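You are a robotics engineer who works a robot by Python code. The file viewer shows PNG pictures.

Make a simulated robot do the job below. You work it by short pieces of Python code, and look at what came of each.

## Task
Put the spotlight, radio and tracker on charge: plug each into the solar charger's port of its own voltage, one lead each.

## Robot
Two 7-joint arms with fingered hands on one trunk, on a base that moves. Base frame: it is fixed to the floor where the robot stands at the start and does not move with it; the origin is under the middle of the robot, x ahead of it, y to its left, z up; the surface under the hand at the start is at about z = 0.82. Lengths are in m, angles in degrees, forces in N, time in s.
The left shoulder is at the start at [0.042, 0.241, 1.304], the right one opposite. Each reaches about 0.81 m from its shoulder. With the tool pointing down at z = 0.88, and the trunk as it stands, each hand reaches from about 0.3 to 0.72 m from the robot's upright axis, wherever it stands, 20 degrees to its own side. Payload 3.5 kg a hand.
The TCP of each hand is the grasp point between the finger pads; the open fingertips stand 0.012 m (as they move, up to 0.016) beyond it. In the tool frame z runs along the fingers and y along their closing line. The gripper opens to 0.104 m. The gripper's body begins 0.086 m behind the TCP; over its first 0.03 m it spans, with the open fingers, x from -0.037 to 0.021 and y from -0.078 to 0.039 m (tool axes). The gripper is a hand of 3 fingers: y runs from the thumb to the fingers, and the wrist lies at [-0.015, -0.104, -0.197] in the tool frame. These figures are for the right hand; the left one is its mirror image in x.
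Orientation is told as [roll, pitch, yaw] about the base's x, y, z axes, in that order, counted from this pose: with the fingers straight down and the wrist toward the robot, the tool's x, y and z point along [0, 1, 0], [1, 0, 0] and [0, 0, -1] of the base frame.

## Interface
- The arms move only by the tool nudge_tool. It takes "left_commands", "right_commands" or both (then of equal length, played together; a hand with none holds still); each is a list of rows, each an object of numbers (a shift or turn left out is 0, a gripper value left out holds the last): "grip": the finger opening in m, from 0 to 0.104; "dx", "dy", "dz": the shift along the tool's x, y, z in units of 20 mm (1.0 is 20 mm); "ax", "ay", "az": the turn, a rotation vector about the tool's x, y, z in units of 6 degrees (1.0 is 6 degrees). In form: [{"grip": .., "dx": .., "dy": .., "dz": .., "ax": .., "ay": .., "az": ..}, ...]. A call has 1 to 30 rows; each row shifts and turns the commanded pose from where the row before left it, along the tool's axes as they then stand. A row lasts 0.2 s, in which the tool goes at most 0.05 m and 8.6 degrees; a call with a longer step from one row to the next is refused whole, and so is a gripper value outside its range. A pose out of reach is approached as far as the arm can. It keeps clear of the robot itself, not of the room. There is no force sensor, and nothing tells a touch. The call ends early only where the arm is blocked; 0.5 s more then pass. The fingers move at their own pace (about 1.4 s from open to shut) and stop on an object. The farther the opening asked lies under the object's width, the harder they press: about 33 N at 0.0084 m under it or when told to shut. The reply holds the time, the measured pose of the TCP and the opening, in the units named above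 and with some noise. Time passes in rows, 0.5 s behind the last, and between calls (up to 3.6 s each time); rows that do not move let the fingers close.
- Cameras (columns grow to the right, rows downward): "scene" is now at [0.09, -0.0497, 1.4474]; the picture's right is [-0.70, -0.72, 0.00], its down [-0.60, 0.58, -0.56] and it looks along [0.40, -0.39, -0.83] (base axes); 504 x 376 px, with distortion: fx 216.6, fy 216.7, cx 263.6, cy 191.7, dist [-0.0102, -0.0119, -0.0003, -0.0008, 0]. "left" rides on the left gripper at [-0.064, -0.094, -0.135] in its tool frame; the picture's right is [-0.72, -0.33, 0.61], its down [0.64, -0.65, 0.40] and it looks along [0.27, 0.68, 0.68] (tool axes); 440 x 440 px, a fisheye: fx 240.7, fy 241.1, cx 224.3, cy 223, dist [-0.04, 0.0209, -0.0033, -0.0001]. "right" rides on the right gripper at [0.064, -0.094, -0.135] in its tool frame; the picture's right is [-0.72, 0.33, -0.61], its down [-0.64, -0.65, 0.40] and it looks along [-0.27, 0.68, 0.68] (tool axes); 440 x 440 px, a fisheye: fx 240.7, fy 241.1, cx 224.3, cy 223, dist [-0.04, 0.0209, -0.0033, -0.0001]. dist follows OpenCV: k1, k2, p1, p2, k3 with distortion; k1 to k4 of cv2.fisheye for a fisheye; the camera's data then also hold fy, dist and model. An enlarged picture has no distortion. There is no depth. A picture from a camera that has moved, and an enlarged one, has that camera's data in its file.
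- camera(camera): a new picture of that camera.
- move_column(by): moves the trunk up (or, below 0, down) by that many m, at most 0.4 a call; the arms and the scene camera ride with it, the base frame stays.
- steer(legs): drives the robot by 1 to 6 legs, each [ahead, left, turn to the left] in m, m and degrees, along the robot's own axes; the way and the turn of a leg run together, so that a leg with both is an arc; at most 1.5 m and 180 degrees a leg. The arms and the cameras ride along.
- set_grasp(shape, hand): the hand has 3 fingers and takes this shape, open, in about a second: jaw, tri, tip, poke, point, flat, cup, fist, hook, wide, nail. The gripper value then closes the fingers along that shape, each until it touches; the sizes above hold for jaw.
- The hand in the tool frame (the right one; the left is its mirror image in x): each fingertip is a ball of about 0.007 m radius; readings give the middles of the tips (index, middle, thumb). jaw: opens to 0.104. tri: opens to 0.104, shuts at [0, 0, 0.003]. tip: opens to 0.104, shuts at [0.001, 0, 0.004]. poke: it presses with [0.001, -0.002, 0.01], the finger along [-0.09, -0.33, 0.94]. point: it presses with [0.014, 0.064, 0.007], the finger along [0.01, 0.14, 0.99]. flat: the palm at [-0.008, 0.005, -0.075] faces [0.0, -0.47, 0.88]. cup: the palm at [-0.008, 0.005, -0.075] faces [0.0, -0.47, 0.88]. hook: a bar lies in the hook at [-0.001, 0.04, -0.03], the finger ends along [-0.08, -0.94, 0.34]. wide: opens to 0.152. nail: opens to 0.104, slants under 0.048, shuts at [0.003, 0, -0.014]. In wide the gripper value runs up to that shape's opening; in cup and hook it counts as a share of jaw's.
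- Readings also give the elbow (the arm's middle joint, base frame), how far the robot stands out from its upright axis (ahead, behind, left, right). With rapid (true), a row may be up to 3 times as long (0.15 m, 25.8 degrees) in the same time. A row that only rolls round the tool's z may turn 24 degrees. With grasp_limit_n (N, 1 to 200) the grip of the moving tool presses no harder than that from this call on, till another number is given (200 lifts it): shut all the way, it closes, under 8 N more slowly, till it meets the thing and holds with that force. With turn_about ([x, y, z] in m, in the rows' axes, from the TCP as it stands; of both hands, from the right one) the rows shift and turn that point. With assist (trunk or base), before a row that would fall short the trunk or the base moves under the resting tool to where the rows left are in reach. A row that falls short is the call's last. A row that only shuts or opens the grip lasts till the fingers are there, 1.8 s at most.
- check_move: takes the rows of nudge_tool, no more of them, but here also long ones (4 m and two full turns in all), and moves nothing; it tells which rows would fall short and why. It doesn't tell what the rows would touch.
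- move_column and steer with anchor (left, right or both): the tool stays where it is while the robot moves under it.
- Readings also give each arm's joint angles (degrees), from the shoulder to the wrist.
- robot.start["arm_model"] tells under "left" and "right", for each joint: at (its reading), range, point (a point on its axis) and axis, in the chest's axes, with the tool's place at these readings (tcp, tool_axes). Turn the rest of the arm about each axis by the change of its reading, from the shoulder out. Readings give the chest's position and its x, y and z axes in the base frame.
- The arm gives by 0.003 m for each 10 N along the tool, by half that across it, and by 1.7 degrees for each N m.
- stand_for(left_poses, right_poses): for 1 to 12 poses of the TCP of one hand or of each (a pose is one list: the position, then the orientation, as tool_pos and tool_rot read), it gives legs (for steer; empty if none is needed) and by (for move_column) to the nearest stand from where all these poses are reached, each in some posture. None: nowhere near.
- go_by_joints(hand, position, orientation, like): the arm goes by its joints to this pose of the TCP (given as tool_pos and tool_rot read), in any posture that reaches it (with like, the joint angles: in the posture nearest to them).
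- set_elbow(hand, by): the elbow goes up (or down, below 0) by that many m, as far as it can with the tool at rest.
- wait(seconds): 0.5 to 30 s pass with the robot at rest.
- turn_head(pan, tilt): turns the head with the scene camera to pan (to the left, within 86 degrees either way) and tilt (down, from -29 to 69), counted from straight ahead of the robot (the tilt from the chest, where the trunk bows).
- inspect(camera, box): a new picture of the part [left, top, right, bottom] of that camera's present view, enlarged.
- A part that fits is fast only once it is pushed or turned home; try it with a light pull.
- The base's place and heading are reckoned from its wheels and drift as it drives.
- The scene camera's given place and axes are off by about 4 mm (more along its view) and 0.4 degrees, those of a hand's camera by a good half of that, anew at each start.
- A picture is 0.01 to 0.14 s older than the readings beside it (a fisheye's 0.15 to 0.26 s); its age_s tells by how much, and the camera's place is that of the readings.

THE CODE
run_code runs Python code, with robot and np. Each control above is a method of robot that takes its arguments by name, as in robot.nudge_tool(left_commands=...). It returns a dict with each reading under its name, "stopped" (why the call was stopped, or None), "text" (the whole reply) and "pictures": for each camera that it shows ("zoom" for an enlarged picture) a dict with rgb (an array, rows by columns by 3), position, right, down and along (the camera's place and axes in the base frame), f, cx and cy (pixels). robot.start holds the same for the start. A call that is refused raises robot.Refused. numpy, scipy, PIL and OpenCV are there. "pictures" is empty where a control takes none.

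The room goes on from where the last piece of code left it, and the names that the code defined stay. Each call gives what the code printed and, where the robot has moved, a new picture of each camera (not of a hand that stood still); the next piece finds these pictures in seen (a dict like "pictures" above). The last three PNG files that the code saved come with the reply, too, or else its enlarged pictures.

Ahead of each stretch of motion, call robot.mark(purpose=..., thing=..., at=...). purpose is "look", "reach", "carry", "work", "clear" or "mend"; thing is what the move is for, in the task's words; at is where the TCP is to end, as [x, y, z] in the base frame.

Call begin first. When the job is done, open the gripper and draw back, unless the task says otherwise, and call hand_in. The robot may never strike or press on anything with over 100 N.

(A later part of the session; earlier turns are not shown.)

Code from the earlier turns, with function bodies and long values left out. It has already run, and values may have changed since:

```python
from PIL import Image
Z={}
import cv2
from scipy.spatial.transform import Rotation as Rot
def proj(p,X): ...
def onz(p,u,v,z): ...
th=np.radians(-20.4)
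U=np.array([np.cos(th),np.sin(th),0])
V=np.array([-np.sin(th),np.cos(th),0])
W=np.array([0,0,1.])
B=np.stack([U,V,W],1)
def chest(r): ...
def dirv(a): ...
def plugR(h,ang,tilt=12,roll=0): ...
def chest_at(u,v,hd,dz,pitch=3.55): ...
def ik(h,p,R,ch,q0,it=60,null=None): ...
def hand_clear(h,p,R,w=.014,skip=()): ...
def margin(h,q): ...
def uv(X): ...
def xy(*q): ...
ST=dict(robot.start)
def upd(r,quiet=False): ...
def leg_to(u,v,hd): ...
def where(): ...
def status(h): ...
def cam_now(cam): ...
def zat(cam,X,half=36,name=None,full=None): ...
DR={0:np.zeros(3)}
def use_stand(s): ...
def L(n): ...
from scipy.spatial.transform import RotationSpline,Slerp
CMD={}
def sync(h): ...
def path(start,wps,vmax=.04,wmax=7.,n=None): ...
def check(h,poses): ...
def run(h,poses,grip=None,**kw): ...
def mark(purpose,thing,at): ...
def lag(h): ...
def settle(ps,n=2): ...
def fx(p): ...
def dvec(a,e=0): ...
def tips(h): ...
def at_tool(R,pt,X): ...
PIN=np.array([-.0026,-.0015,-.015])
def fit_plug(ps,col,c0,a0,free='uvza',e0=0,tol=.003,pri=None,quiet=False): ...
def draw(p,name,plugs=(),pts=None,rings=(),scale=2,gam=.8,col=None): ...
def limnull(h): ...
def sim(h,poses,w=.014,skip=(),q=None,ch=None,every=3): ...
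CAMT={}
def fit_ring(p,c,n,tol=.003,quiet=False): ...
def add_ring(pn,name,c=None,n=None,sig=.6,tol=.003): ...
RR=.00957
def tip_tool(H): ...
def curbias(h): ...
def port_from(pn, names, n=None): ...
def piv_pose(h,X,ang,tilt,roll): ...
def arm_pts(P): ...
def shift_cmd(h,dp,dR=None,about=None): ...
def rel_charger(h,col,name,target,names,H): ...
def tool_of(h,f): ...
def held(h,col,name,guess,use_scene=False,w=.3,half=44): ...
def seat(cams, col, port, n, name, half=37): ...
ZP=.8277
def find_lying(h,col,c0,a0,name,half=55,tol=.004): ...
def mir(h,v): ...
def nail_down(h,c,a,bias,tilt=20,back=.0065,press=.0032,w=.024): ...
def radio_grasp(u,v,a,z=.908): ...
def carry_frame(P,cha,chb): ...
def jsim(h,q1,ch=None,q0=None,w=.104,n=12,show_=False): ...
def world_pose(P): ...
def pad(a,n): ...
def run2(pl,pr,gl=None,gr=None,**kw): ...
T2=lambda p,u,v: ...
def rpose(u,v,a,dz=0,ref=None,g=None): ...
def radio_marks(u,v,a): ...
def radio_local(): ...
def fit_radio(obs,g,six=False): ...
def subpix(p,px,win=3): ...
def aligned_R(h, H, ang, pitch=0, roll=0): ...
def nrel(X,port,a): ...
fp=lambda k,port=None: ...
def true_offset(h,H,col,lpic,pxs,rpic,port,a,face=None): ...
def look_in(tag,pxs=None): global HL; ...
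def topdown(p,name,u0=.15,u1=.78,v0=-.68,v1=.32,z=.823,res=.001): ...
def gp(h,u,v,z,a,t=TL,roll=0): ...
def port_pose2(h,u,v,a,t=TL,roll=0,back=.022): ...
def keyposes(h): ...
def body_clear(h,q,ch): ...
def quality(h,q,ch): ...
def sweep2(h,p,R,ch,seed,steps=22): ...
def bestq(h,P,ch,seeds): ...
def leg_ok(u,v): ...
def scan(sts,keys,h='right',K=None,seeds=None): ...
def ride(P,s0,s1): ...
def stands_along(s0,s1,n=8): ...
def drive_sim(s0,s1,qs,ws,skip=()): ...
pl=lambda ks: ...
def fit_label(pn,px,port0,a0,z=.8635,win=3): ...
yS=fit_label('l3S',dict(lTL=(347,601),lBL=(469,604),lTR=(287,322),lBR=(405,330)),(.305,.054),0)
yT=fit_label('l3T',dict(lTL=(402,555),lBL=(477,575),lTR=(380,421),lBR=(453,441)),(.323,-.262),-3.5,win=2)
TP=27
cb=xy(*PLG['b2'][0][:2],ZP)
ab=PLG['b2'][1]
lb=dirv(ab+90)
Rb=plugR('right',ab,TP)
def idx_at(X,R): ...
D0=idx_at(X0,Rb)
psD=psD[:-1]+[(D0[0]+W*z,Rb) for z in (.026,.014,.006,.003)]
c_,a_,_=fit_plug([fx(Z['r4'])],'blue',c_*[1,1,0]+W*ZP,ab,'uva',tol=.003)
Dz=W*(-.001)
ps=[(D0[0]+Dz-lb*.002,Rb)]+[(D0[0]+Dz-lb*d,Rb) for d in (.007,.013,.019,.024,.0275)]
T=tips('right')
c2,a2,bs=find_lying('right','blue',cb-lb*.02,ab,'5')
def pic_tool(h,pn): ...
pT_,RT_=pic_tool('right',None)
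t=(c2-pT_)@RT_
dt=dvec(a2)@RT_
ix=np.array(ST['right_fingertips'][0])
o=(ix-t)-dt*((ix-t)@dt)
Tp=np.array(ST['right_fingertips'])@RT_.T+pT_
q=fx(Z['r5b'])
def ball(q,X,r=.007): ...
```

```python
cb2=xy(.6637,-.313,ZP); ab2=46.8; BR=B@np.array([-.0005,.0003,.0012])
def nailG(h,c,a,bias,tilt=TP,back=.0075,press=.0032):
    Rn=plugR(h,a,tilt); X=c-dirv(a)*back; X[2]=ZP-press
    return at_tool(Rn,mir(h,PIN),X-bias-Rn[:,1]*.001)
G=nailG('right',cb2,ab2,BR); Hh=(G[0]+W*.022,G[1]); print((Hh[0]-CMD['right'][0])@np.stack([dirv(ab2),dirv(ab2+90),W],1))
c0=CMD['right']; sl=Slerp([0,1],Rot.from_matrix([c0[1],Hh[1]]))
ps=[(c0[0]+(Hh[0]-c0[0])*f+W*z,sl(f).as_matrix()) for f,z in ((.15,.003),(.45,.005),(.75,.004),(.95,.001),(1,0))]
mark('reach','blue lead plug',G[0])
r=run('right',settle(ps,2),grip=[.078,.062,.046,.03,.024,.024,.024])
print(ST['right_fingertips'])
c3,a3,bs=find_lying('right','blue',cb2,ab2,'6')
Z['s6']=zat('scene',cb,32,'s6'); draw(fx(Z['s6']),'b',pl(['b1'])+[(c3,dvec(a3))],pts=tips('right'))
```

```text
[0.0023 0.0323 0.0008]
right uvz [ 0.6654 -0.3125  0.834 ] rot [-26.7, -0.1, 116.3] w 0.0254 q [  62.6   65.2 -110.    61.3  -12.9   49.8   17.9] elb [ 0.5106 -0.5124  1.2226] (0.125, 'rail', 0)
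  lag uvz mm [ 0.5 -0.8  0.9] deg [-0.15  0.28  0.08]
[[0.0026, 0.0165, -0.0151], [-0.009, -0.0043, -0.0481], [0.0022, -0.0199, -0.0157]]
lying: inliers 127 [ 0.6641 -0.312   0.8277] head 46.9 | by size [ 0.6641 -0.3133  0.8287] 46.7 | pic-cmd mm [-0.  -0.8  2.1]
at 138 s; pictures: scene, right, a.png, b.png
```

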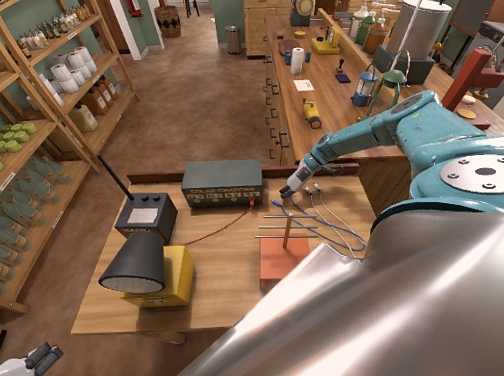

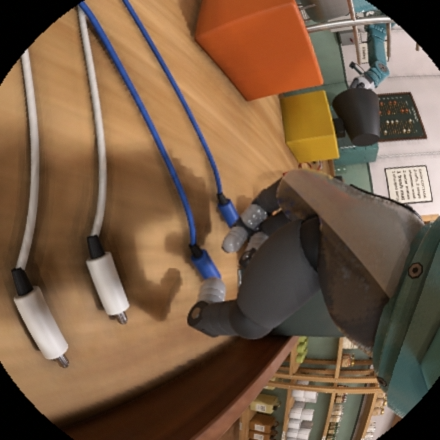

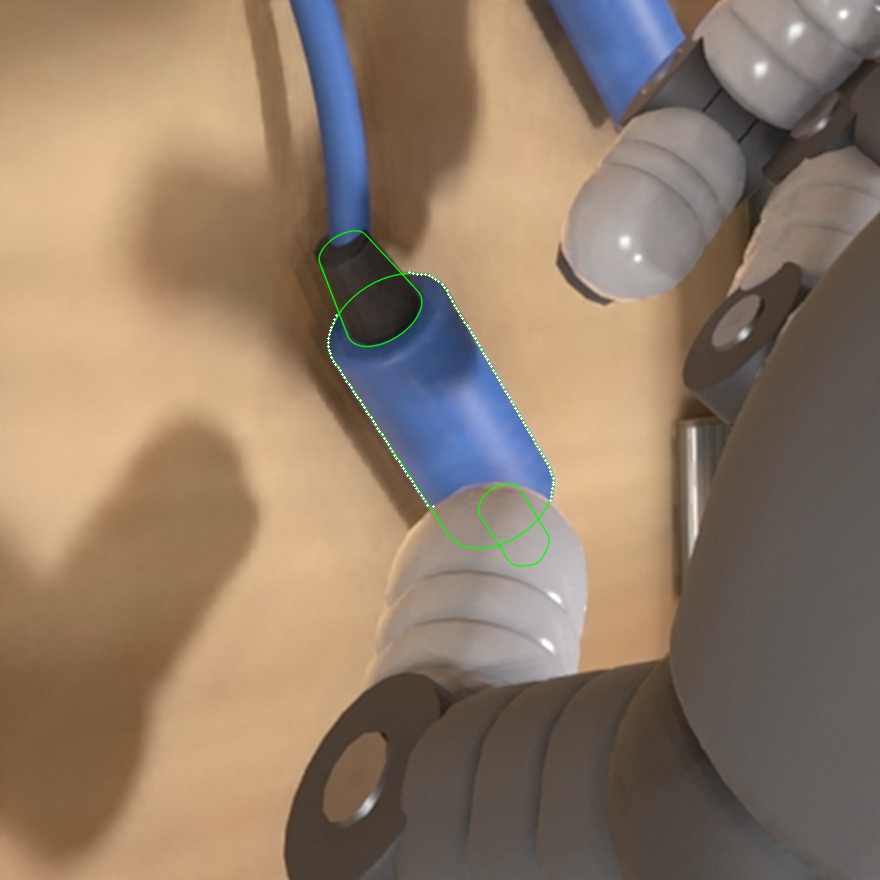

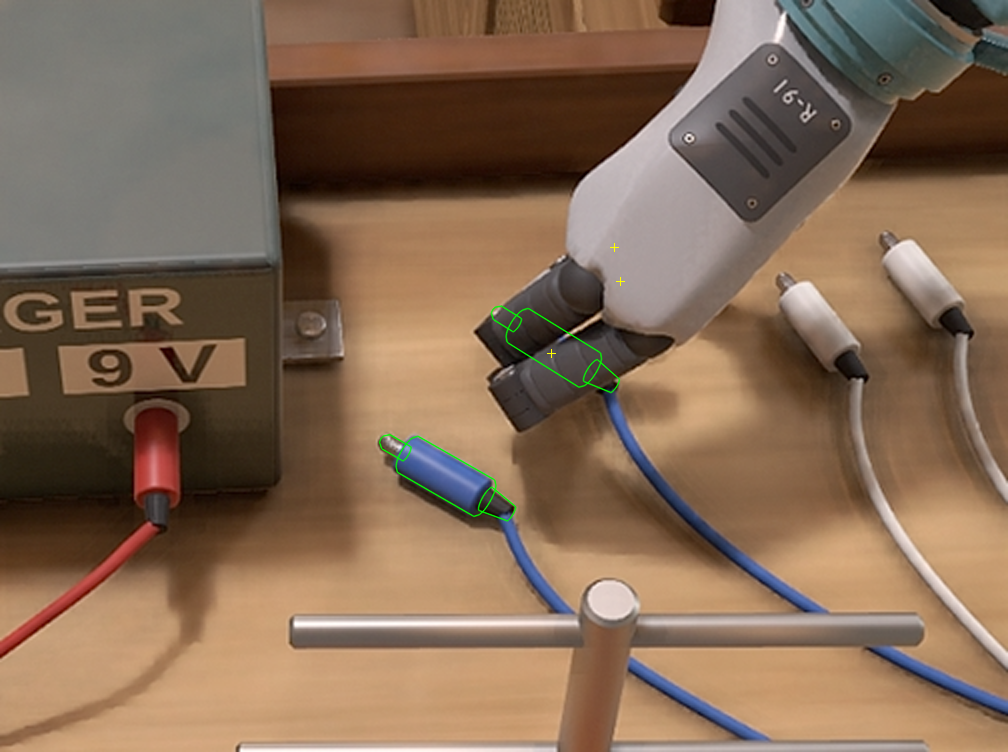

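```python
G=nailG('right',xy(.6641,-.3125,ZP),46.8,W*.0011)
ps=[(G[0]+W*z,G[1]) for z in (.016,.009,.004,.001,0)]
mark('reach','blue lead plug',G[0])
r=run('right',ps); print(ST['right_fingertips'])
r=upd(robot.nudge_tool(right_commands=[dict(grip=0)],grasp_limit_n=6)); print(ST['right_gripper_width'],ST['right_fingertips'])
r=upd(robot.nudge_tool(right_commands=[dict(grip=0),dict(grip=0)],grasp_limit_n=20)); print(ST['right_gripper_width'],ST['right_fingertips']); lag('right')
t_=np.radians(TP); HR=(np.array([.0026-.0075*np.cos(t_),-.0015,-.0145+.0075*np.sin(t_)]),np.array([-np.cos(t_),0,np.sin(t_)]))
HR=held('right','blue','7',HR)
```

```text
right uvz [ 0.665  -0.3094  0.8152] rot [-26.8, -0.2, 116.3] w 0.0253 q [  58.8   61.7 -108.4   55.8  -10.4   51.2   15.2] elb [ 0.5072 -0.4968  1.204 ] (0.1065, 'rail', 0)
  lag uvz mm [0.2 1.6 4. ] deg [-0.01  0.28  0.08]
[[0.0022, 0.0192, -0.0147], [-0.0089, -0.0045, -0.0475], [0.0022, -0.0199, -0.0157]]
0.0181 [[0.0024, 0.0147, -0.0146], [-0.0089, -0.0045, -0.0475], [0.0021, -0.0155, -0.0153]]
0.0115 [[0.0029, 0.0115, -0.0148], [-0.0084, -0.0035, -0.0518], [0.0014, -0.0117, -0.0163]]
  lag uvz mm [-1.4  1.6  4.8] deg [ 0.36 -0.06  0.18]
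held: inliers 158 uvz [ 0.6641 -0.3119  0.8276] head 45.5 pitch 0.8 in tool [-0.0027 -0.0018 -0.0113] [-0.8955 -0.0228  0.4446]
at 141 s; pictures: scene, right, a.png, b.png
```

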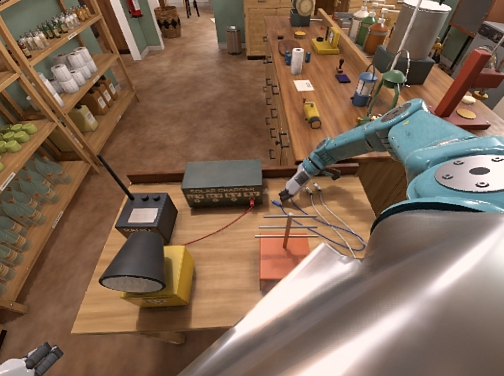

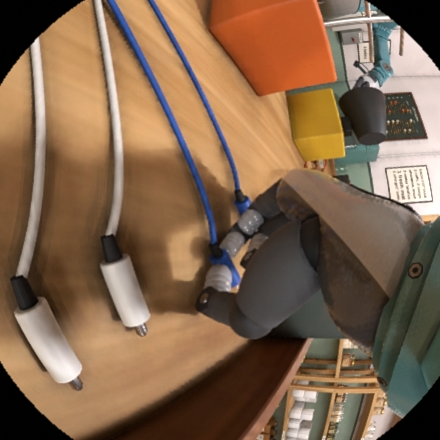

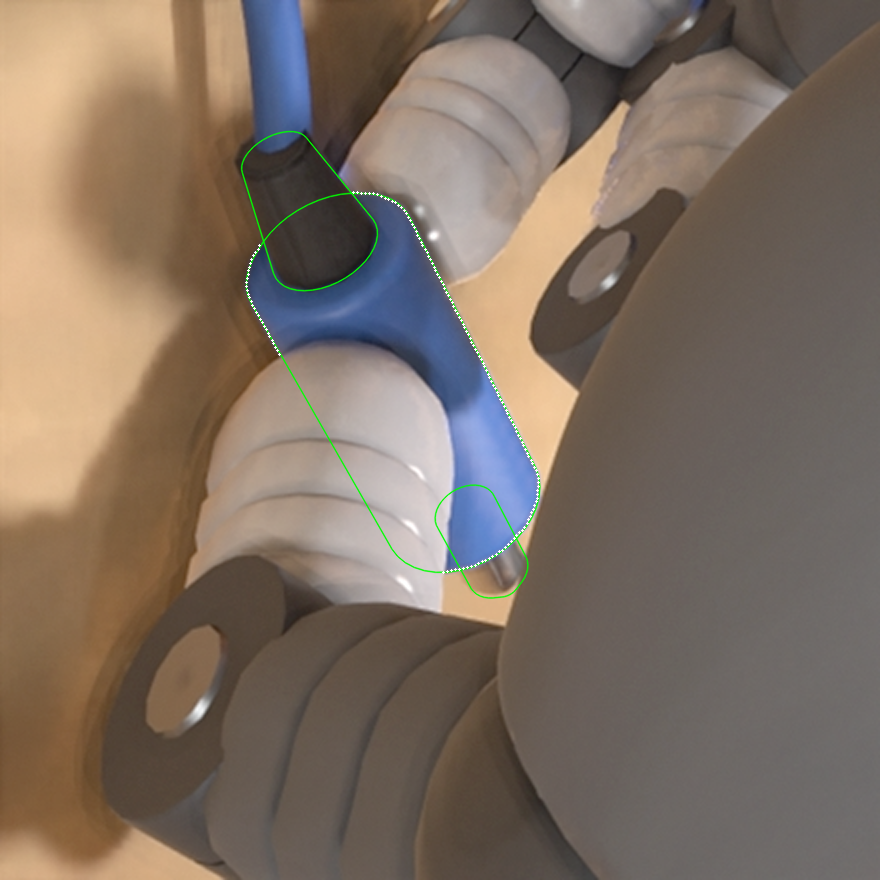

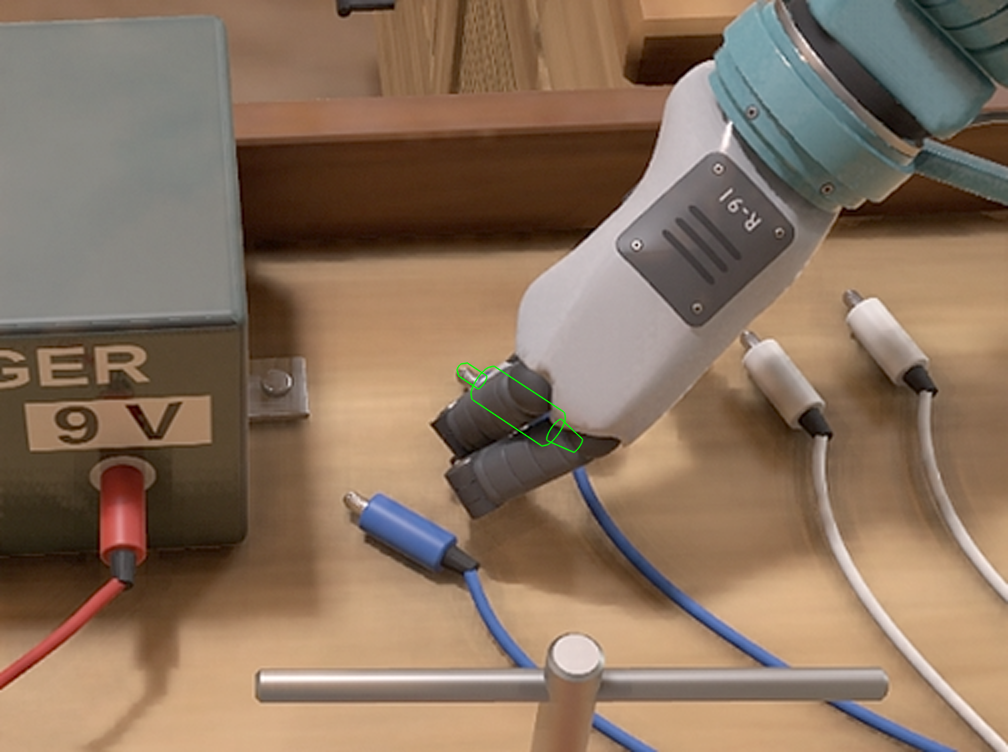

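```python
def stand_now():
    x,y,a=ST['robot x, y, heading']; return (*uv([x,y,0])[:2],a-np.degrees(th))
def held_pose(h,H,X,ang,roll=0,pitch=0): return at_tool(aligned_R(h,H,ang,pitch,roll),tip_tool(H),X)
S3=stand_now(); S4=(-.15,-.21,30)
lift=[(CMD['right'][0]+W*z,CMD['right'][1]) for z in (.008,.016,.024)]
P1=held_pose('right',HR,xy(.625,-.385,.885),5)
ps1=lift+path(lift[-1],[(lift[-1][0]+W*.022-U*.012-V*.015,plugR('right',36,TP)),P1],vmax=.03,wmax=7)
q1=sim('right',ps1,.007,skip=('table',),every=2); check('right',ps1)
drive_sim(S3,S4,dict(right=q1,left=np.array(ST['left_joint angles'])),dict(right=.007,left=.026),skip=('table',))
P2=ride(P1,S3,S4); pT3=xy(yT[:3]); nT=dirv(yT[3])
ps3=path(P2,[held_pose('right',HR,pT3-nT*.035-V*.11+W*.015,yT[3]),held_pose('right',HR,pT3-nT*.035-V*.02+W*.005,yT[3]),held_pose('right',HR,pT3-nT*.02,yT[3])],vmax=.03)
q3=sim('right',ps3,.007,q=q1,ch=chest_at(*S4,.002),every=2); print(body_clear('right',q3,chest_at(*S4,.002)))
```

```text
0 [ 0.665 -0.311  0.819] [  60.   63. -109.   58.  -11.   50.   16.] e 0.0 elb [ 0.51 -0.5   1.21] (0.0523, 'rail', 9) (0.1112, 'rail', 0)
2 [ 0.665 -0.311  0.835] [  63.   66. -110.   62.  -13.   49.   18.] e 0.0 elb [ 0.51 -0.51  1.22] (0.0523, 'rail', 9) (0.1262, 'rail', 0)
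4 [ 0.656 -0.322  0.854] [  65.   73. -110.   75.  -13.   40.   23.] e 0.0 elb [ 0.5  -0.54  1.24] (0.0611, 'charger', 6) (0.1534, 'rail', 0)
6 [ 0.64  -0.342  0.865] [  63.   82. -110.   88.   -9.   26.   26.] e 0.0 elb [ 0.48 -0.58  1.26] (0.0763, 'charger', 6) (0.1758, 'yagi', 19)
8 [ 0.62  -0.366  0.872] [  59.   89. -109.   99.    7.   14.   16.] e 0.0 elb [ 0.45 -0.6   1.28] (0.095, 'charger', 2) (0.1782, 'yagi', 2)
10 [ 0.604 -0.385  0.874] [  61.   93. -114.  105.   45.    9.  -19.] e 0.0 elb [ 0.44 -0.62  1.29] (0.1106, 'trk', 12) (0.1657, 'yagi', 0)
rows 11 worst hand (0.0523, 'rail', 9, 0) arm (0.1112, 'rail', 0, 0) err 0.0 margin 33
check: every row is in reach
[ 0.075 -0.215 37.88 ] legs 0.392 r [ 0.61 -0.39  0.87] (0.1103, 'charger', 2) (0.1678, 'yagi', 0) l [0.2  0.21 0.98] (0.1027, 'lamp', 2) (0.2692, 'lamp', 0)
[ 0.043 -0.216 36.754] legs 0.408 r [ 0.57 -0.4   0.87] (0.0863, 'trk', 12) (0.1531, 'yagi', 0) l [0.18 0.21 0.98] (0.1233, 'lamp', 6) (0.287, 'lamp', 0)
[ 0.011 -0.217 35.628] legs 0.426 r [ 0.54 -0.41  0.87] (0.0618, 'trk', 3) (0.1449, 'yagi', 0) l [0.16 0.2  0.98] (0.1448, 'lamp', 6) (0.3056, 'lamp', 0)
[-0.021 -0.217 34.503] legs 0.447 r [ 0.5  -0.42  0.87] (0.0401, 'trk', 2) (0.1441, 'yagi', 0) l [0.13 0.2  0.98] (0.1675, 'lamp', 6) (0.3249, 'lamp', 0)
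[-0.054 -0.216 33.377] legs 0.469 r [ 0.46 -0.43  0.87] (0.0371, 'trk', 2) (0.1506, 'yagi', 0) l [0.11 0.2  0.98] (0.1908, 'lamp', 6) (0.3448, 'lamp', 0)
[-0.086 -0.215 32.251] legs 0.492 r [ 0.43 -0.44  0.87] (0.0394, 'yagi', 2) (0.1621, 'yagi', 0) l [0.08 0.2  0.98] (0.2146, 'lamp', 6) (0.3652, 'lamp', 0)
[-0.118 -0.213 31.126] legs 0.517 r [ 0.39 -0.44  0.87] (0.0524, 'yagi', 2) (0.179, 'yagi', 0) l [0.06 0.19 0.98] (0.2388, 'lamp', 6) (0.3859, 'lamp', 0)
[-0.15 -0.21 30.  ] legs 0.544 r [ 0.35 -0.45  0.87] (0.0653, 'trk', 2) (0.1965, 'table', 0) l [0.03 0.19 0.98] (0.2631, 'lamp', 6) (0.407, 'lamp', 0)
0 [ 0.342 -0.447  0.874] [  64.   93. -118.  107.   57.    9.  -31.] e 0.0 elb [ 0.16 -0.66  1.29] (0.058, 'table', 0) (0.1969, 'table', 0)
2 [ 0.296 -0.417  0.871] [  67.   93. -126.  118.  114.   13.  -91.] e 0.0 elb [ 0.16 -0.66  1.29] (0.0494, 'trk', 6) (0.1969, 'table', 0)
4 [ 0.267 -0.371  0.868] [  62.   87. -124.  124.  137.   23. -113.] e 0.0 elb [ 0.18 -0.64  1.27] (0.0458, 'trk', 6) (0.1891, 'trk', 0)
6 [ 0.267 -0.316  0.862] [  64.   77. -124.  125.  151.   32. -122.] e 0.0 elb [ 0.21 -0.61  1.25] (0.0469, 'table', 0) (0.1553, 'trk', 0)
8 [ 0.276 -0.264  0.854] [  67.   66. -125.  122.  158.   38. -123.] e 0.0 elb [ 0.24 -0.57  1.23] (0.0385, 'table', 0) (0.1255, 'trk', 0)
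9 [ 0.282 -0.258  0.852] [  69.   64. -125.  121.  159.   37. -122.] e 0.0 elb [ 0.25 -0.56  1.23] (0.0358, 'trk', 6) (0.1181, 'trk', 0)
rows 10 worst hand (0.0358, 'trk', 6, 9) arm (0.1181, 'trk', 0, 9) err 0.0 margin 5
0.1863008843693212
at 141 s; pictures: scene
```

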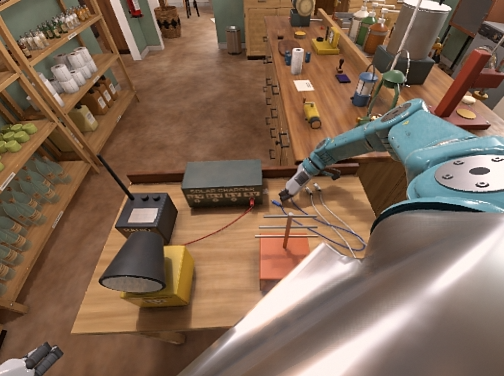

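```python
def qpath(h,poses,q,ch):
    out=[]
    for p,R in poses: q,e=ik(h,p,R,ch,q,24,limnull(h)); out.append(q)
    return np.array(out)
def dense(start,poses,k=3):
    out=[]
    for a,b in zip([start]+poses[:-1],poses):
        sl=Slerp([0,1],Rot.from_matrix([a[1],b[1]])); out+=[(a[0]+(b[0]-a[0])*f,sl(f).as_matrix()) for f in np.arange(1,k+1)/k]
    return out
def variant(S4,roll1,hd1,P1uv=(.625,-.385),rollB=0):
    P1=held_pose('right',HR,xy(*P1uv,.885),hd1,roll1)
    ps1=lift+path(lift[-1],[(lift[-1][0]+W*.022-U*.012-V*.015,plugR('right',36,TP,roll1*.3)),P1],vmax=.03,wmax=7)
    Q1=qpath('right',dense(CMD['right'],ps1),np.array(ST['right_joint angles']),chest(ST)); P2=ride(P1,S3,S4)
    ps3=path(P2,[held_pose('right',HR,pT3-nT*.035-V*.11+W*.015,yT[3],roll1*.5),held_pose('right',HR,pT3-nT*.035-V*.02+W*.005,yT[3],rollB),held_pose('right',HR,pT3-nT*.02,yT[3],rollB)],vmax=.03)
    Q3=qpath('right',dense(P2,ps3),Q1[-1],chest_at(*S4,.002)); Q=np.vstack([Q1,Q3])
    print(S4,roll1,hd1,'P2',uv(P2[0]).round(2),'q1',Q1[-1].round(0),'q3',Q3[-1].round(0),'maxstep',np.abs(np.diff(Q,axis=0)).max().round(0),'margin',min(margin('right',q).min() for q in Q).round(0))
    return ps1,ps3
for S4 in ((-.15,-.21,30),(-.15,-.16,25)):
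    for roll1 in (-12,-8,-4,0,4,8,12): variant(S4,roll1,5)
```

```text
(-0.15, -0.21, 30) -12 5 P2 [ 0.35 -0.45  0.87] q1 [  80.   92. -127.  111. -142.   11.  166.] q3 [ 141.  118. -147.  144. -164.   39.  172.] maxstep 20.0 margin 0.0
(-0.15, -0.21, 30) -8 5 P2 [ 0.35 -0.45  0.87] q1 [  84.   93. -132.  109. -137.    5.  161.] q3 [ 141.  118. -147.  144. -164.   39.  172.] maxstep 39.0 margin 0.0
(-0.15, -0.21, 30) -4 5 P2 [ 0.35 -0.45  0.87] q1 [  82.   94. -132.  107.   27.    2.   -2.] q3 [  65.   65. -121.  121.  -19.  -36.   55.] maxstep 20.0 margin 0.0
(-0.15, -0.21, 30) 0 5 P2 [ 0.35 -0.45  0.87] q1 [  61.   93. -114.  105.   45.    9.  -19.] q3 [  70.   64. -127.  121.  159.   37. -121.] maxstep 12.0 margin 5.0
(-0.15, -0.21, 30) 4 5 P2 [ 0.35 -0.45  0.87] q1 [  53.   92. -109.  103.   46.   16.  -17.] q3 [  70.   64. -127.  121.  159.   37. -121.] maxstep 8.0 margin 5.0
(-0.15, -0.21, 30) 8 5 P2 [ 0.35 -0.45  0.87] q1 [  49.   91. -107.  100.   46.   23.  -16.] q3 [  69.   64. -126.  121.  159.   37. -122.] maxstep 7.0 margin 5.0
(-0.15, -0.21, 30) 12 5 P2 [ 0.35 -0.45  0.87] q1 [  46.   90. -105.   97.   46.   29.  -15.] q3 [  68.   65. -125.  121.  159.   37. -123.] maxstep 7.0 margin 4.0
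(-0.15, -0.16, 25) -12 5 P2 [ 0.33 -0.45  0.87] q1 [  80.   92. -127.  111. -142.   11.  166.] q3 [ -14.   51.  -20.  119. -145.   35.  144.] maxstep 88.0 margin 0.0
(-0.15, -0.16, 25) -8 5 P2 [ 0.33 -0.45  0.87] q1 [  84.   93. -132.  109. -137.    5.  161.] q3 [ -12.   55.  -25.  119. -148.   32.  151.] maxstep 138.0 margin 0.0
(-0.15, -0.16, 25) -4 5 P2 [ 0.33 -0.44  0.87] q1 [  82.   94. -132.  107.   27.    2.   -2.] q3 [  67.   68. -122.  119.  -22.  -28.   53.] maxstep 27.0 margin 0.0
(-0.15, -0.16, 25) 0 5 P2 [ 0.33 -0.44  0.87] q1 [  61.   93. -114.  105.   45.    9.  -19.] q3 [  72.   67. -128.  119.  155.   29. -122.] maxstep 11.0 margin 9.0
(-0.15, -0.16, 25) 4 5 P2 [ 0.33 -0.44  0.87] q1 [  53.   92. -109.  103.   46.   16.  -17.] q3 [  71.   67. -128.  119.  156.   29. -122.] maxstep 8.0 margin 8.0
(-0.15, -0.16, 25) 8 5 P2 [ 0.33 -0.44  0.87] q1 [  49.   91. -107.  100.   46.   23.  -16.] q3 [  71.   67. -127.  119.  156.   29. -123.] maxstep 9.0 margin 8.0
(-0.15, -0.16, 25) 12 5 P2 [ 0.33 -0.44  0.87] q1 [  46.   90. -105.   97.   46.   29.  -15.] q3 [  70.   68. -126.  119.  156.   29. -124.] maxstep 10.0 margin 7.0
at 141 s; pictures: none, as the robot has not moved
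```

```python
def variant(S4,roll1,hd1,P1uv=(.625,-.385),rollB=0,v=True):
    P1=held_pose('right',HR,xy(*P1uv,.885),hd1,roll1)
    ps1=lift+path(lift[-1],[(lift[-1][0]+W*.022-U*.012-V*.015,plugR('right',(46+hd1)/2+5,TP,roll1*.3)),P1],vmax=.03,wmax=7)
    Q1=qpath('right',dense(CMD['right'],ps1),np.array(ST['right_joint angles']),chest(ST)); P2=ride(P1,S3,S4)
    ps3=path(P2,[held_pose('right',HR,pT3-nT*.035-V*.10+W*.015,yT[3],roll1*.5),held_pose('right',HR,pT3-nT*.035-V*.02+W*.005,yT[3],rollB),held_pose('right',HR,pT3-nT*.02,yT[3],rollB)],vmax=.03)
    Q3=qpath('right',dense(P2,ps3),Q1[-1],chest_at(*S4,.002)); Q=np.vstack([Q1,Q3])
    cl=min(hand_clear('right',*ride(P1,S3,s),.007,('table',))[0] for s in stands_along(S3,S4,12))
    print(S4,roll1,hd1,'P2',uv(P2[0]).round(2),'cl',cl,'q1',Q1[-1].round(0),'q3',Q3[-1].round(0),'step',np.abs(np.diff(Q,axis=0)).max().round(0),'m',min(margin('right',q).min() for q in Q).round(0),'q6min',np.abs(Q[:,5]).min().round(0))
    return ps1,ps3
for S4,P1uv in (((-.15,-.10,18),(.625,-.375)),((-.14,-.03,10),(.625,-.375)),((-.12,.04,2),(.625,-.375)),((-.10,.08,-3),(.625,-.375))):
    for roll1,rollB in ((0,0),(6,6)): variant(S4,roll1,S3[2]-S4[2]-3,P1uv,rollB)
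```

```text
(-0.15, -0.1, 18) 0 16.879740252969214 P2 [ 0.29 -0.43  0.87] cl 0.0302 q1 [  60.   91. -111.  100.    4.   18.   15.] q3 [  76.   68. -130.  114.  151.   18. -121.] step 36.0 m 13.0 q6min 3.0
(-0.15, -0.1, 18) 6 16.879740252969214 P2 [ 0.29 -0.43  0.87] cl 0.0303 q1 [  54.   90. -108.   95.   16.   27.    5.] q3 [  55.   73. -108.  111.  133.   11. -108.] step 13.0 m 30.0 q6min 5.0
(-0.14, -0.03, 10) 0 24.879740252969214 P2 [ 0.25 -0.43  0.87] cl 0.0342 q1 [  62.   90. -112.   95.   -6.   26.   20.] q3 [  70.   71. -120.  107.  -13.   -3.   36.] step 3.0 m 27.0 q6min 0.0
(-0.14, -0.03, 10) 6 24.879740252969214 P2 [ 0.25 -0.42  0.87] cl 0.0346 q1 [  57.   88. -109.   90.    5.   34.   11.] q3 [  54.   73. -102.  104.    7.    5.   13.] step 3.0 m 37.0 q6min 5.0
(-0.12, 0.04, 2) 0 32.87974025296921 P2 [ 0.21 -0.41  0.87] cl 0.0397 q1 [  63.   88. -112.   90.  -12.   34.   20.] q3 [  72.   69. -119.  100.  -24.   10.   43.] step 3.0 m 28.0 q6min 10.0
(-0.12, 0.04, 2) 6 32.87974025296921 P2 [ 0.21 -0.41  0.87] cl 0.0403 q1 [  59.   86. -110.   84.   -3.   42.   14.] q3 [  62.   70. -109.   96.   -9.   17.   27.] step 2.0 m 37.0 q6min 17.0
(-0.1, 0.08, -3) 0 37.87974025296921 P2 [ 0.19 -0.4   0.87] cl 0.043 q1 [  64.   87. -113.   87.  -15.   39.   19.] q3 [  71.   68. -117.   95.  -25.   17.   41.] step 2.0 m 30.0 q6min 17.0
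(-0.1, 0.08, -3) 6 37.87974025296921 P2 [ 0.19 -0.4   0.87] cl 0.0438 q1 [  60.   85. -110.   81.   -7.   48.   14.] q3 [  65.   69. -110.   91.  -13.   24.   29.] step 2.0 m 37.0 q6min 24.0
at 141 s; pictures: none, as the robot has not moved
```

```python
def floor_overlay(p,name,circles,scale=2):
    im=cv2.resize((255*(p['rgb']/255.)**.7).astype(np.uint8),None,fx=scale,fy=scale,interpolation=cv2.INTER_CUBIC)
    for (u,v,r_,col) in circles:
        a=np.linspace(0,2*np.pi,80); X=np.array([xy(u+r_*np.cos(t),v+r_*np.sin(t),0) for t in a]); ok=((X-p['position'])@p['along'])/np.linalg.norm(X-p['position'],axis=1)>.1
        for q in ((proj(p,X)+.5)*scale)[ok]: cv2.circle(im,(int(q[0]),int(q[1])),2,col,-1)
    Image.fromarray(im).save(name+'.png')
S4=(-.09,.06,0)
cs=[(S4[0],S4[1],.25,(0,255,0)),(S4[0],S4[1],.45,(255,255,0)),(-.05,-.1,.25,(0,255,255))]
f=cam_now('left'); floor_overlay(f,'a',cs)
for k,nme in (('full2left','b'),('full2right','c')): floor_overlay(fx(Z[k]),nme,cs)
```

```text
at 141 s; pictures: a.png, b.png, c.png
```

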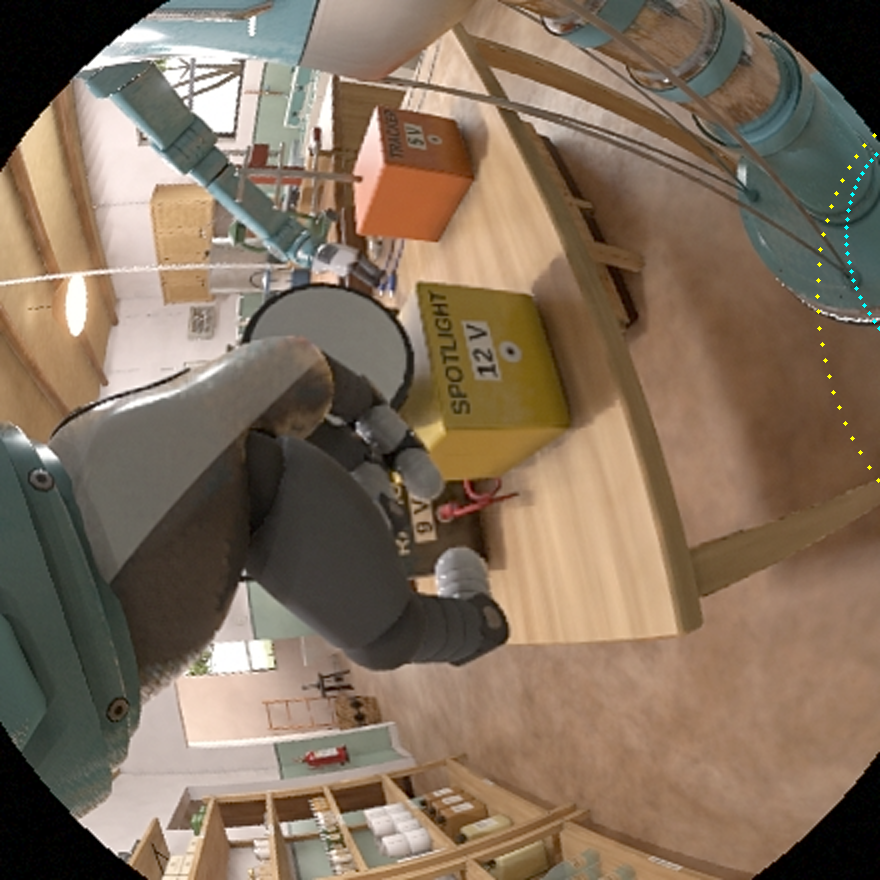

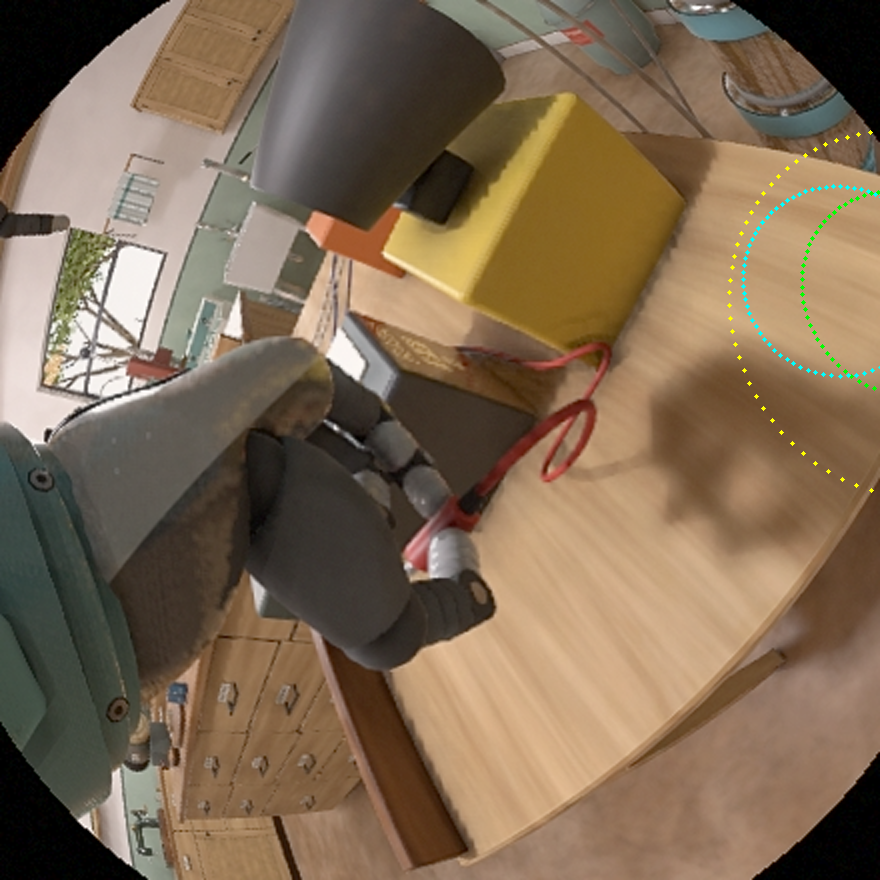

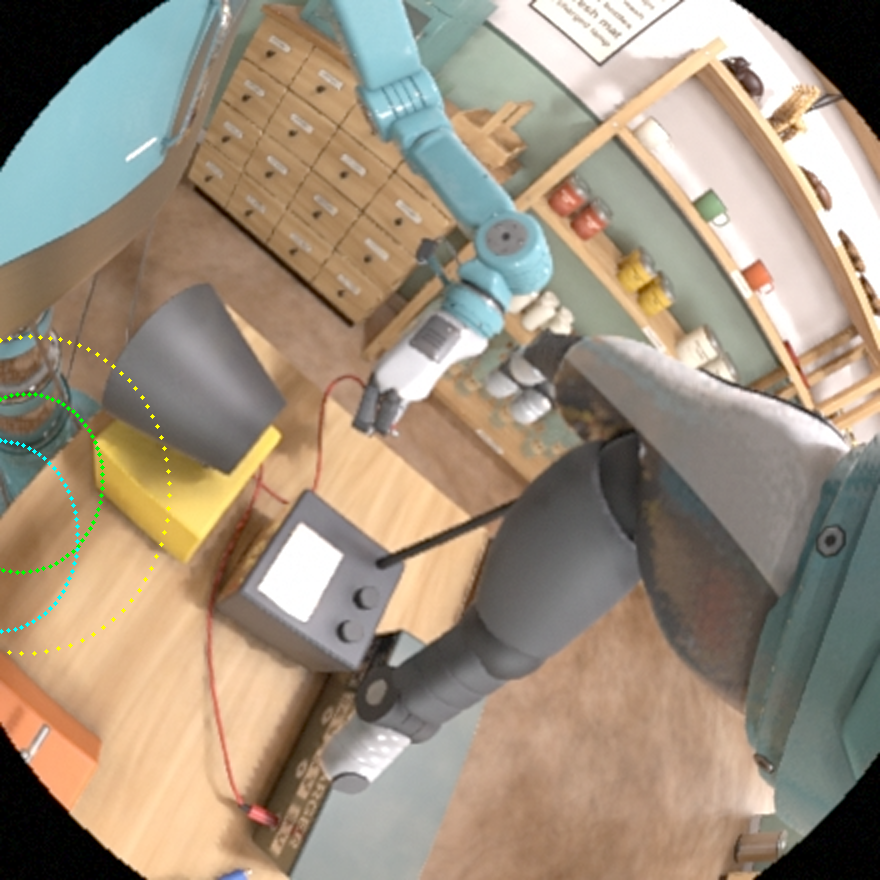

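```python
def cam_at(h,P):
    C=dict(CAMT[h]); p,R=P; C['position']=p+R@CAMT[h]['position']
    for k in('right','down','along'): C[k]=R@CAMT[h][k]
    return C
C=cam_at('right',(xy(.6377,-.2827,1.0691),plugR('right',48,8)))
for px in ((203,137),(170,116),(256,90),(128,72)): print(px,uv(onz(C,*px,0)).round(2))
C=cam_at('right',(xy(.4987,-.2982,1.0692),plugR('right',15.4,8)))
for px in ((60,78),(95,85),(125,80)): print(px,uv(onz(C,*px,0)).round(2))
```

```text
(203, 137) [-0.65  0.88  0.  ]
(170, 116) [-0.75  0.53  0.  ]
(256, 90) [-2.32  2.36  0.  ]
(128, 72) [-1.11  0.09  0.  ]
(60, 78) [-0.77  0.33  0.  ]
(95, 85) [-0.65  0.58  0.  ]
(125, 80) [-0.67  0.88  0.  ]
at 141 s; pictures: none, as the robot has not moved
```

```python
S4=(-.09,.06,0)
ps1,ps3=variant(S4,4,S3[2]-S4[2]-3,(.63,-.355),4)
q1=sim('right',ps1,.007,skip=('table',),every=0)
drive_sim(S3,S4,dict(right=q1,left=np.array(ST['left_joint angles'])),dict(right=.007,left=.026),skip=('table',))
```

```text
(-0.09, 0.06, 0) 4 34.87974025296921 P2 [ 0.24 -0.39  0.87] cl 0.022 q1 [  62.   85. -111.   86.   -9.   40.   18.] q3 [  64.   73. -112.   99.  -13.   16.   28.] step 3.0 m 35.0 q6min 16.0
rows 8 worst hand (0.0523, 'rail', 9, 0) arm (0.1112, 'rail', 0, 0) err 0.0 margin 36
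[ 0.075 -0.215 37.88 ] legs 0.392 r [ 0.61 -0.37  0.87] (0.1077, 'charger', 6) (0.1786, 'yagi', 19) l [0.2  0.21 0.98] (0.1027, 'lamp', 2) (0.2692, 'lamp', 0)
[ 0.041 -0.183 32.468] legs 0.437 r [ 0.56 -0.38  0.87] (0.0721, 'trk', 2) (0.1842, 'yagi', 4) l [0.21 0.23 0.98] (0.11, 'lamp', 2) (0.2778, 'lamp', 0)
[ 0.01  -0.148 27.057] legs 0.453 r [ 0.51 -0.4   0.87] (0.0342, 'trk', 2) (0.1678, 'yagi', 2) l [0.22 0.25 0.98] (0.118, 'lamp', 2) (0.2864, 'lamp', 0)
[-0.018 -0.111 21.646] legs 0.440 r [ 0.46 -0.41  0.87] (0.0264, 'yagi', 2) (0.159, 'yagi', 0) l [0.22 0.26 0.98] (0.1265, 'lamp', 2) (0.2952, 'lamp', 0)
[-0.042 -0.071 16.234] legs 0.428 r [ 0.4  -0.41  0.87] (0.0293, 'yagi', 6) (0.161, 'yagi', 0) l [0.23 0.28 0.98] (0.1353, 'lamp', 2) (0.304, 'lamp', 0)
[-0.062 -0.029 10.823] legs 0.416 r [ 0.35 -0.41  0.87] (0.03, 'trk', 2) (0.1757, 'yagi', 0) l [0.25 0.29 0.98] (0.1444, 'lamp', 2) (0.3129, 'lamp', 0)
[-0.078  0.015  5.411] legs 0.405 r [ 0.3  -0.4   0.87] (0.0407, 'trk', 6) (0.1896, 'table', 0) l [0.26 0.31 0.98] (0.1536, 'lamp', 2) (0.3217, 'lamp', 0)
[-0.09  0.06  0.  ] legs 0.395 r [ 0.24 -0.39  0.87] (0.0741, 'trk', 6) (0.2038, 'table', 0) l [0.27 0.32 0.98] (0.1628, 'lamp', 2) (0.3304, 'lamp', 0)
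at 141 s; pictures: none, as the robot has not moved
```

```python
ps1,ps3=variant(S4,4,S3[2]-S4[2]-3,(.63,-.372),4)
mark('carry','blue lead plug to the tracker',held_pose('right',HR,pT3,yT[3],4)[0])
r=run('right',settle(ps1,1)); print(ST['right_fingertips'])
HR=held('right','blue','8',HR)
Z['s8']=zat('scene',xy(.55,-.4,.83),55,'s8'); draw(fx(Z['s8']),'b')
```

```text
(-0.09, 0.06, 0) 4 34.87974025296921 P2 [ 0.23 -0.4   0.87] cl 0.0363 q1 [  61.   86. -111.   84.   -7.   42.   16.] q3 [  64.   73. -112.   99.  -13.   16.   28.] step 3.0 m 35.0 q6min 16.0
right uvz [ 0.6107 -0.3826  0.8735] rot [-26.6, -3.9, 105.9] w 0.0086 q [  59.3   85.7 -108.6   83.7   -7.9   42.6   16.2] elb [ 0.4664 -0.5931  1.2705] (0.1817, 'yagi', 19)
  lag uvz mm [-0.7 -0.8 -0.4] deg [ 0.14 -0.04  0.28]
[[0.0037, 0.0099, -0.0146], [-0.0092, -0.0031, -0.0588], [0.0021, -0.012, -0.0157]]
held: inliers 146 uvz [ 0.611  -0.3862  0.8849] head 33.9 pitch 4.3 in tool [-0.0029 -0.002  -0.0095] [-0.9261 -0.0377  0.3754]
at 143 s; pictures: scene, right, a.png, b.png
```

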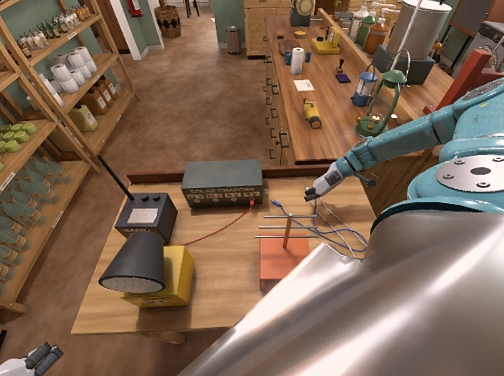

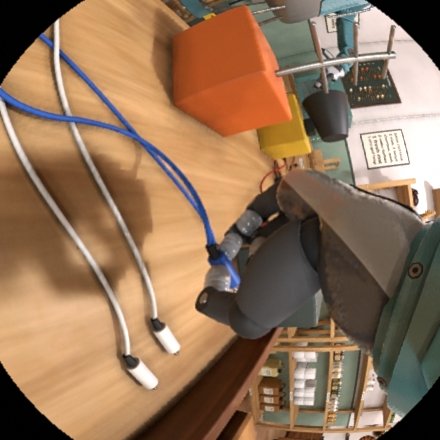

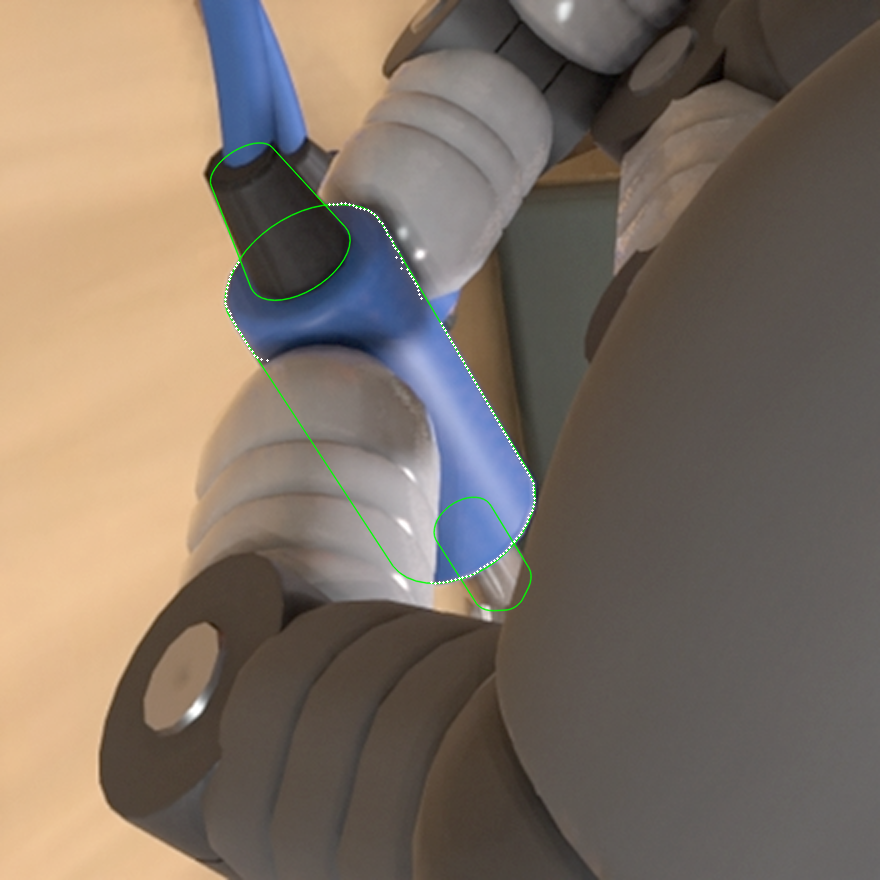

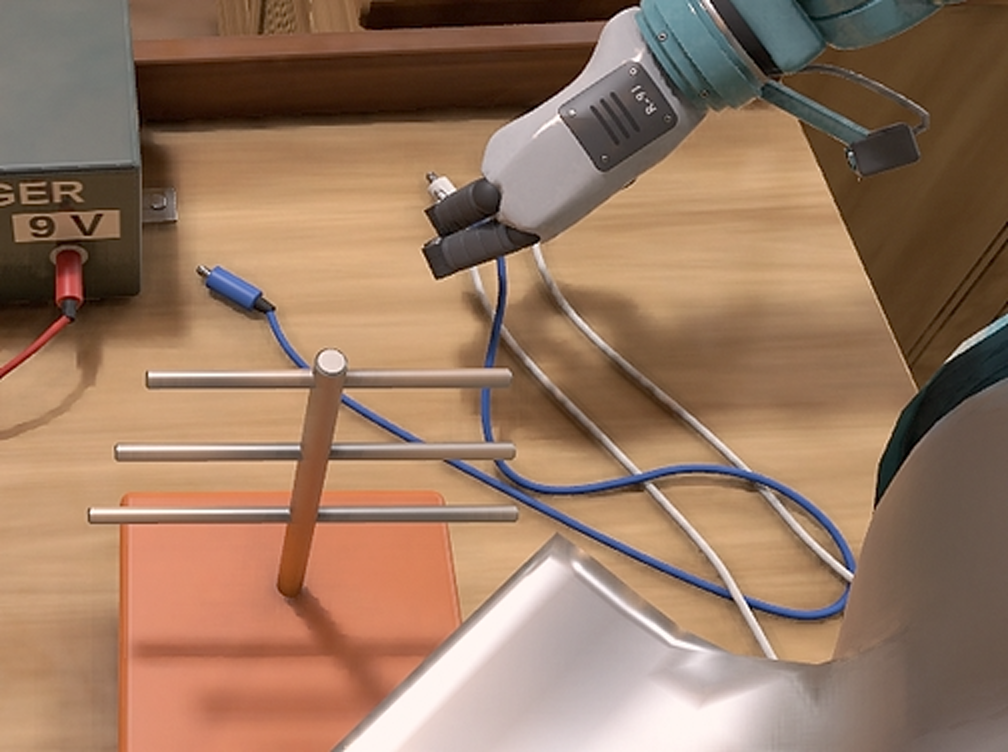

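```python
lg=leg_to(*S4); print(lg); Pn=ride(CMD['right'],S3,S4)
mark('carry','blue lead plug to the tracker',Pn[0])
r=upd(robot.steer(legs=[lg])); STAND=4; DR[4]=DR[3].copy(); use_stand(4); where()
r=upd(robot.turn_head(pan=-28,tilt=50)); sync('left'); sync('right'); status('right'); status('left'); print(ST['right_fingertips'])
```

```text
[-0.06812103814498871, 0.3194187369473094, -37.87974025296921]
base [-0.1011  0.0642] 1.1 chest z 1.3068
right uvz [ 0.2347 -0.3948  0.8743] rot [-26.5, -3.9, 69.0] w 0.0086 q [  59.3   85.6 -108.6   83.6   -7.9   42.7   16.2] elb [-0.0104 -0.4743  1.2673] (0.2066, 'table', 0)
left uvz [0.2592 0.3258 0.9813] rot [35.1, 0.0, -119.7] w 0.0261 q [  9.1  81.2 -34.4 125.6  97.6 -29.3 -91.9] elb [-0.0408  0.5984  1.2458] (0.3386, 'table', 0)
[[0.0036, 0.0101, -0.0142], [-0.0092, -0.0031, -0.0588], [0.0021, -0.012, -0.0157]]
at 147 s; pictures: scene, right, left
```

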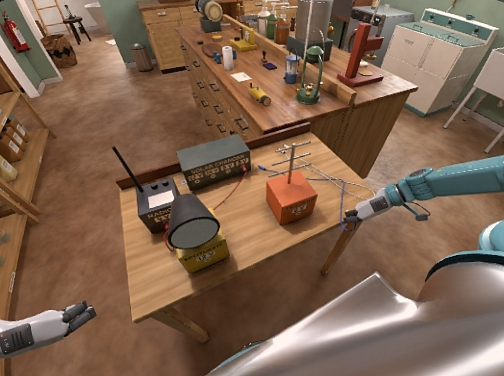

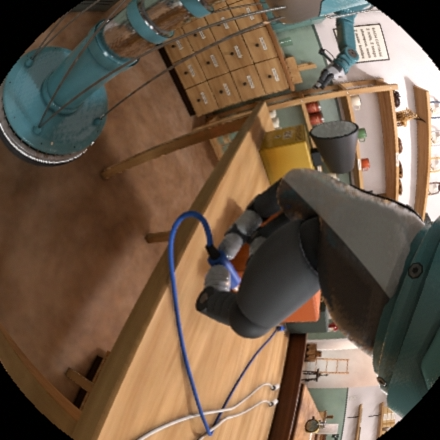

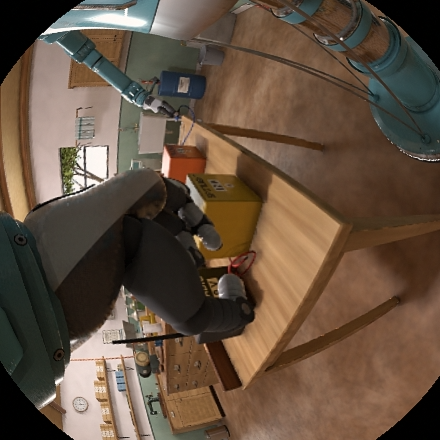

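```python
Z['s4p']=zat('scene',xy(.617,-.09,.875),32,'s4p'); Z['s4T']=zat('scene',xy(.33,-.262,.88),31,'s4T'); Z['s4S']=zat('scene',xy(.305,.056,.88),31,'s4S')
for k in ('p12','p24','p5'): add_ring('s4p',k,tol=.008)
c,r_,px=fit_ring(Z['s4T'],xy(yT[:3]),dirv(yT[3]),.008); c,r_,px=fit_ring(Z['s4S'],xy(yS[:3]),dirv(yS[3]),.008)
draw(fx(Z['s4T']),'a',rings=[(xy(yT[:3]),dirv(yT[3]),RR)])
draw(fx(Z['s4p']),'b',rings=[(xy(L(k)),U,RR) for k in ('p12','p24','p5')],gam=.7)
Z['s4c']=zat('scene',xy(.42,-.4,.84),52,'s4c'); draw(fx(Z['s4c']),'c')
```

```text
ring [0.6181 0.0037 0.8622] r 9.53 mad 0.095 90
ring [ 0.6175 -0.0583  0.8629] r 9.55 mad 0.092 90
ring [ 0.6172 -0.1202  0.8633] r 9.63 mad 0.085 90
ring [ 0.3231 -0.2582  0.866 ] r 9.49 mad 0.117 90
ring [0.3048 0.0596 0.8608] r 9.53 mad 0.079 90
at 147 s; pictures: a.png, b.png, c.png
```

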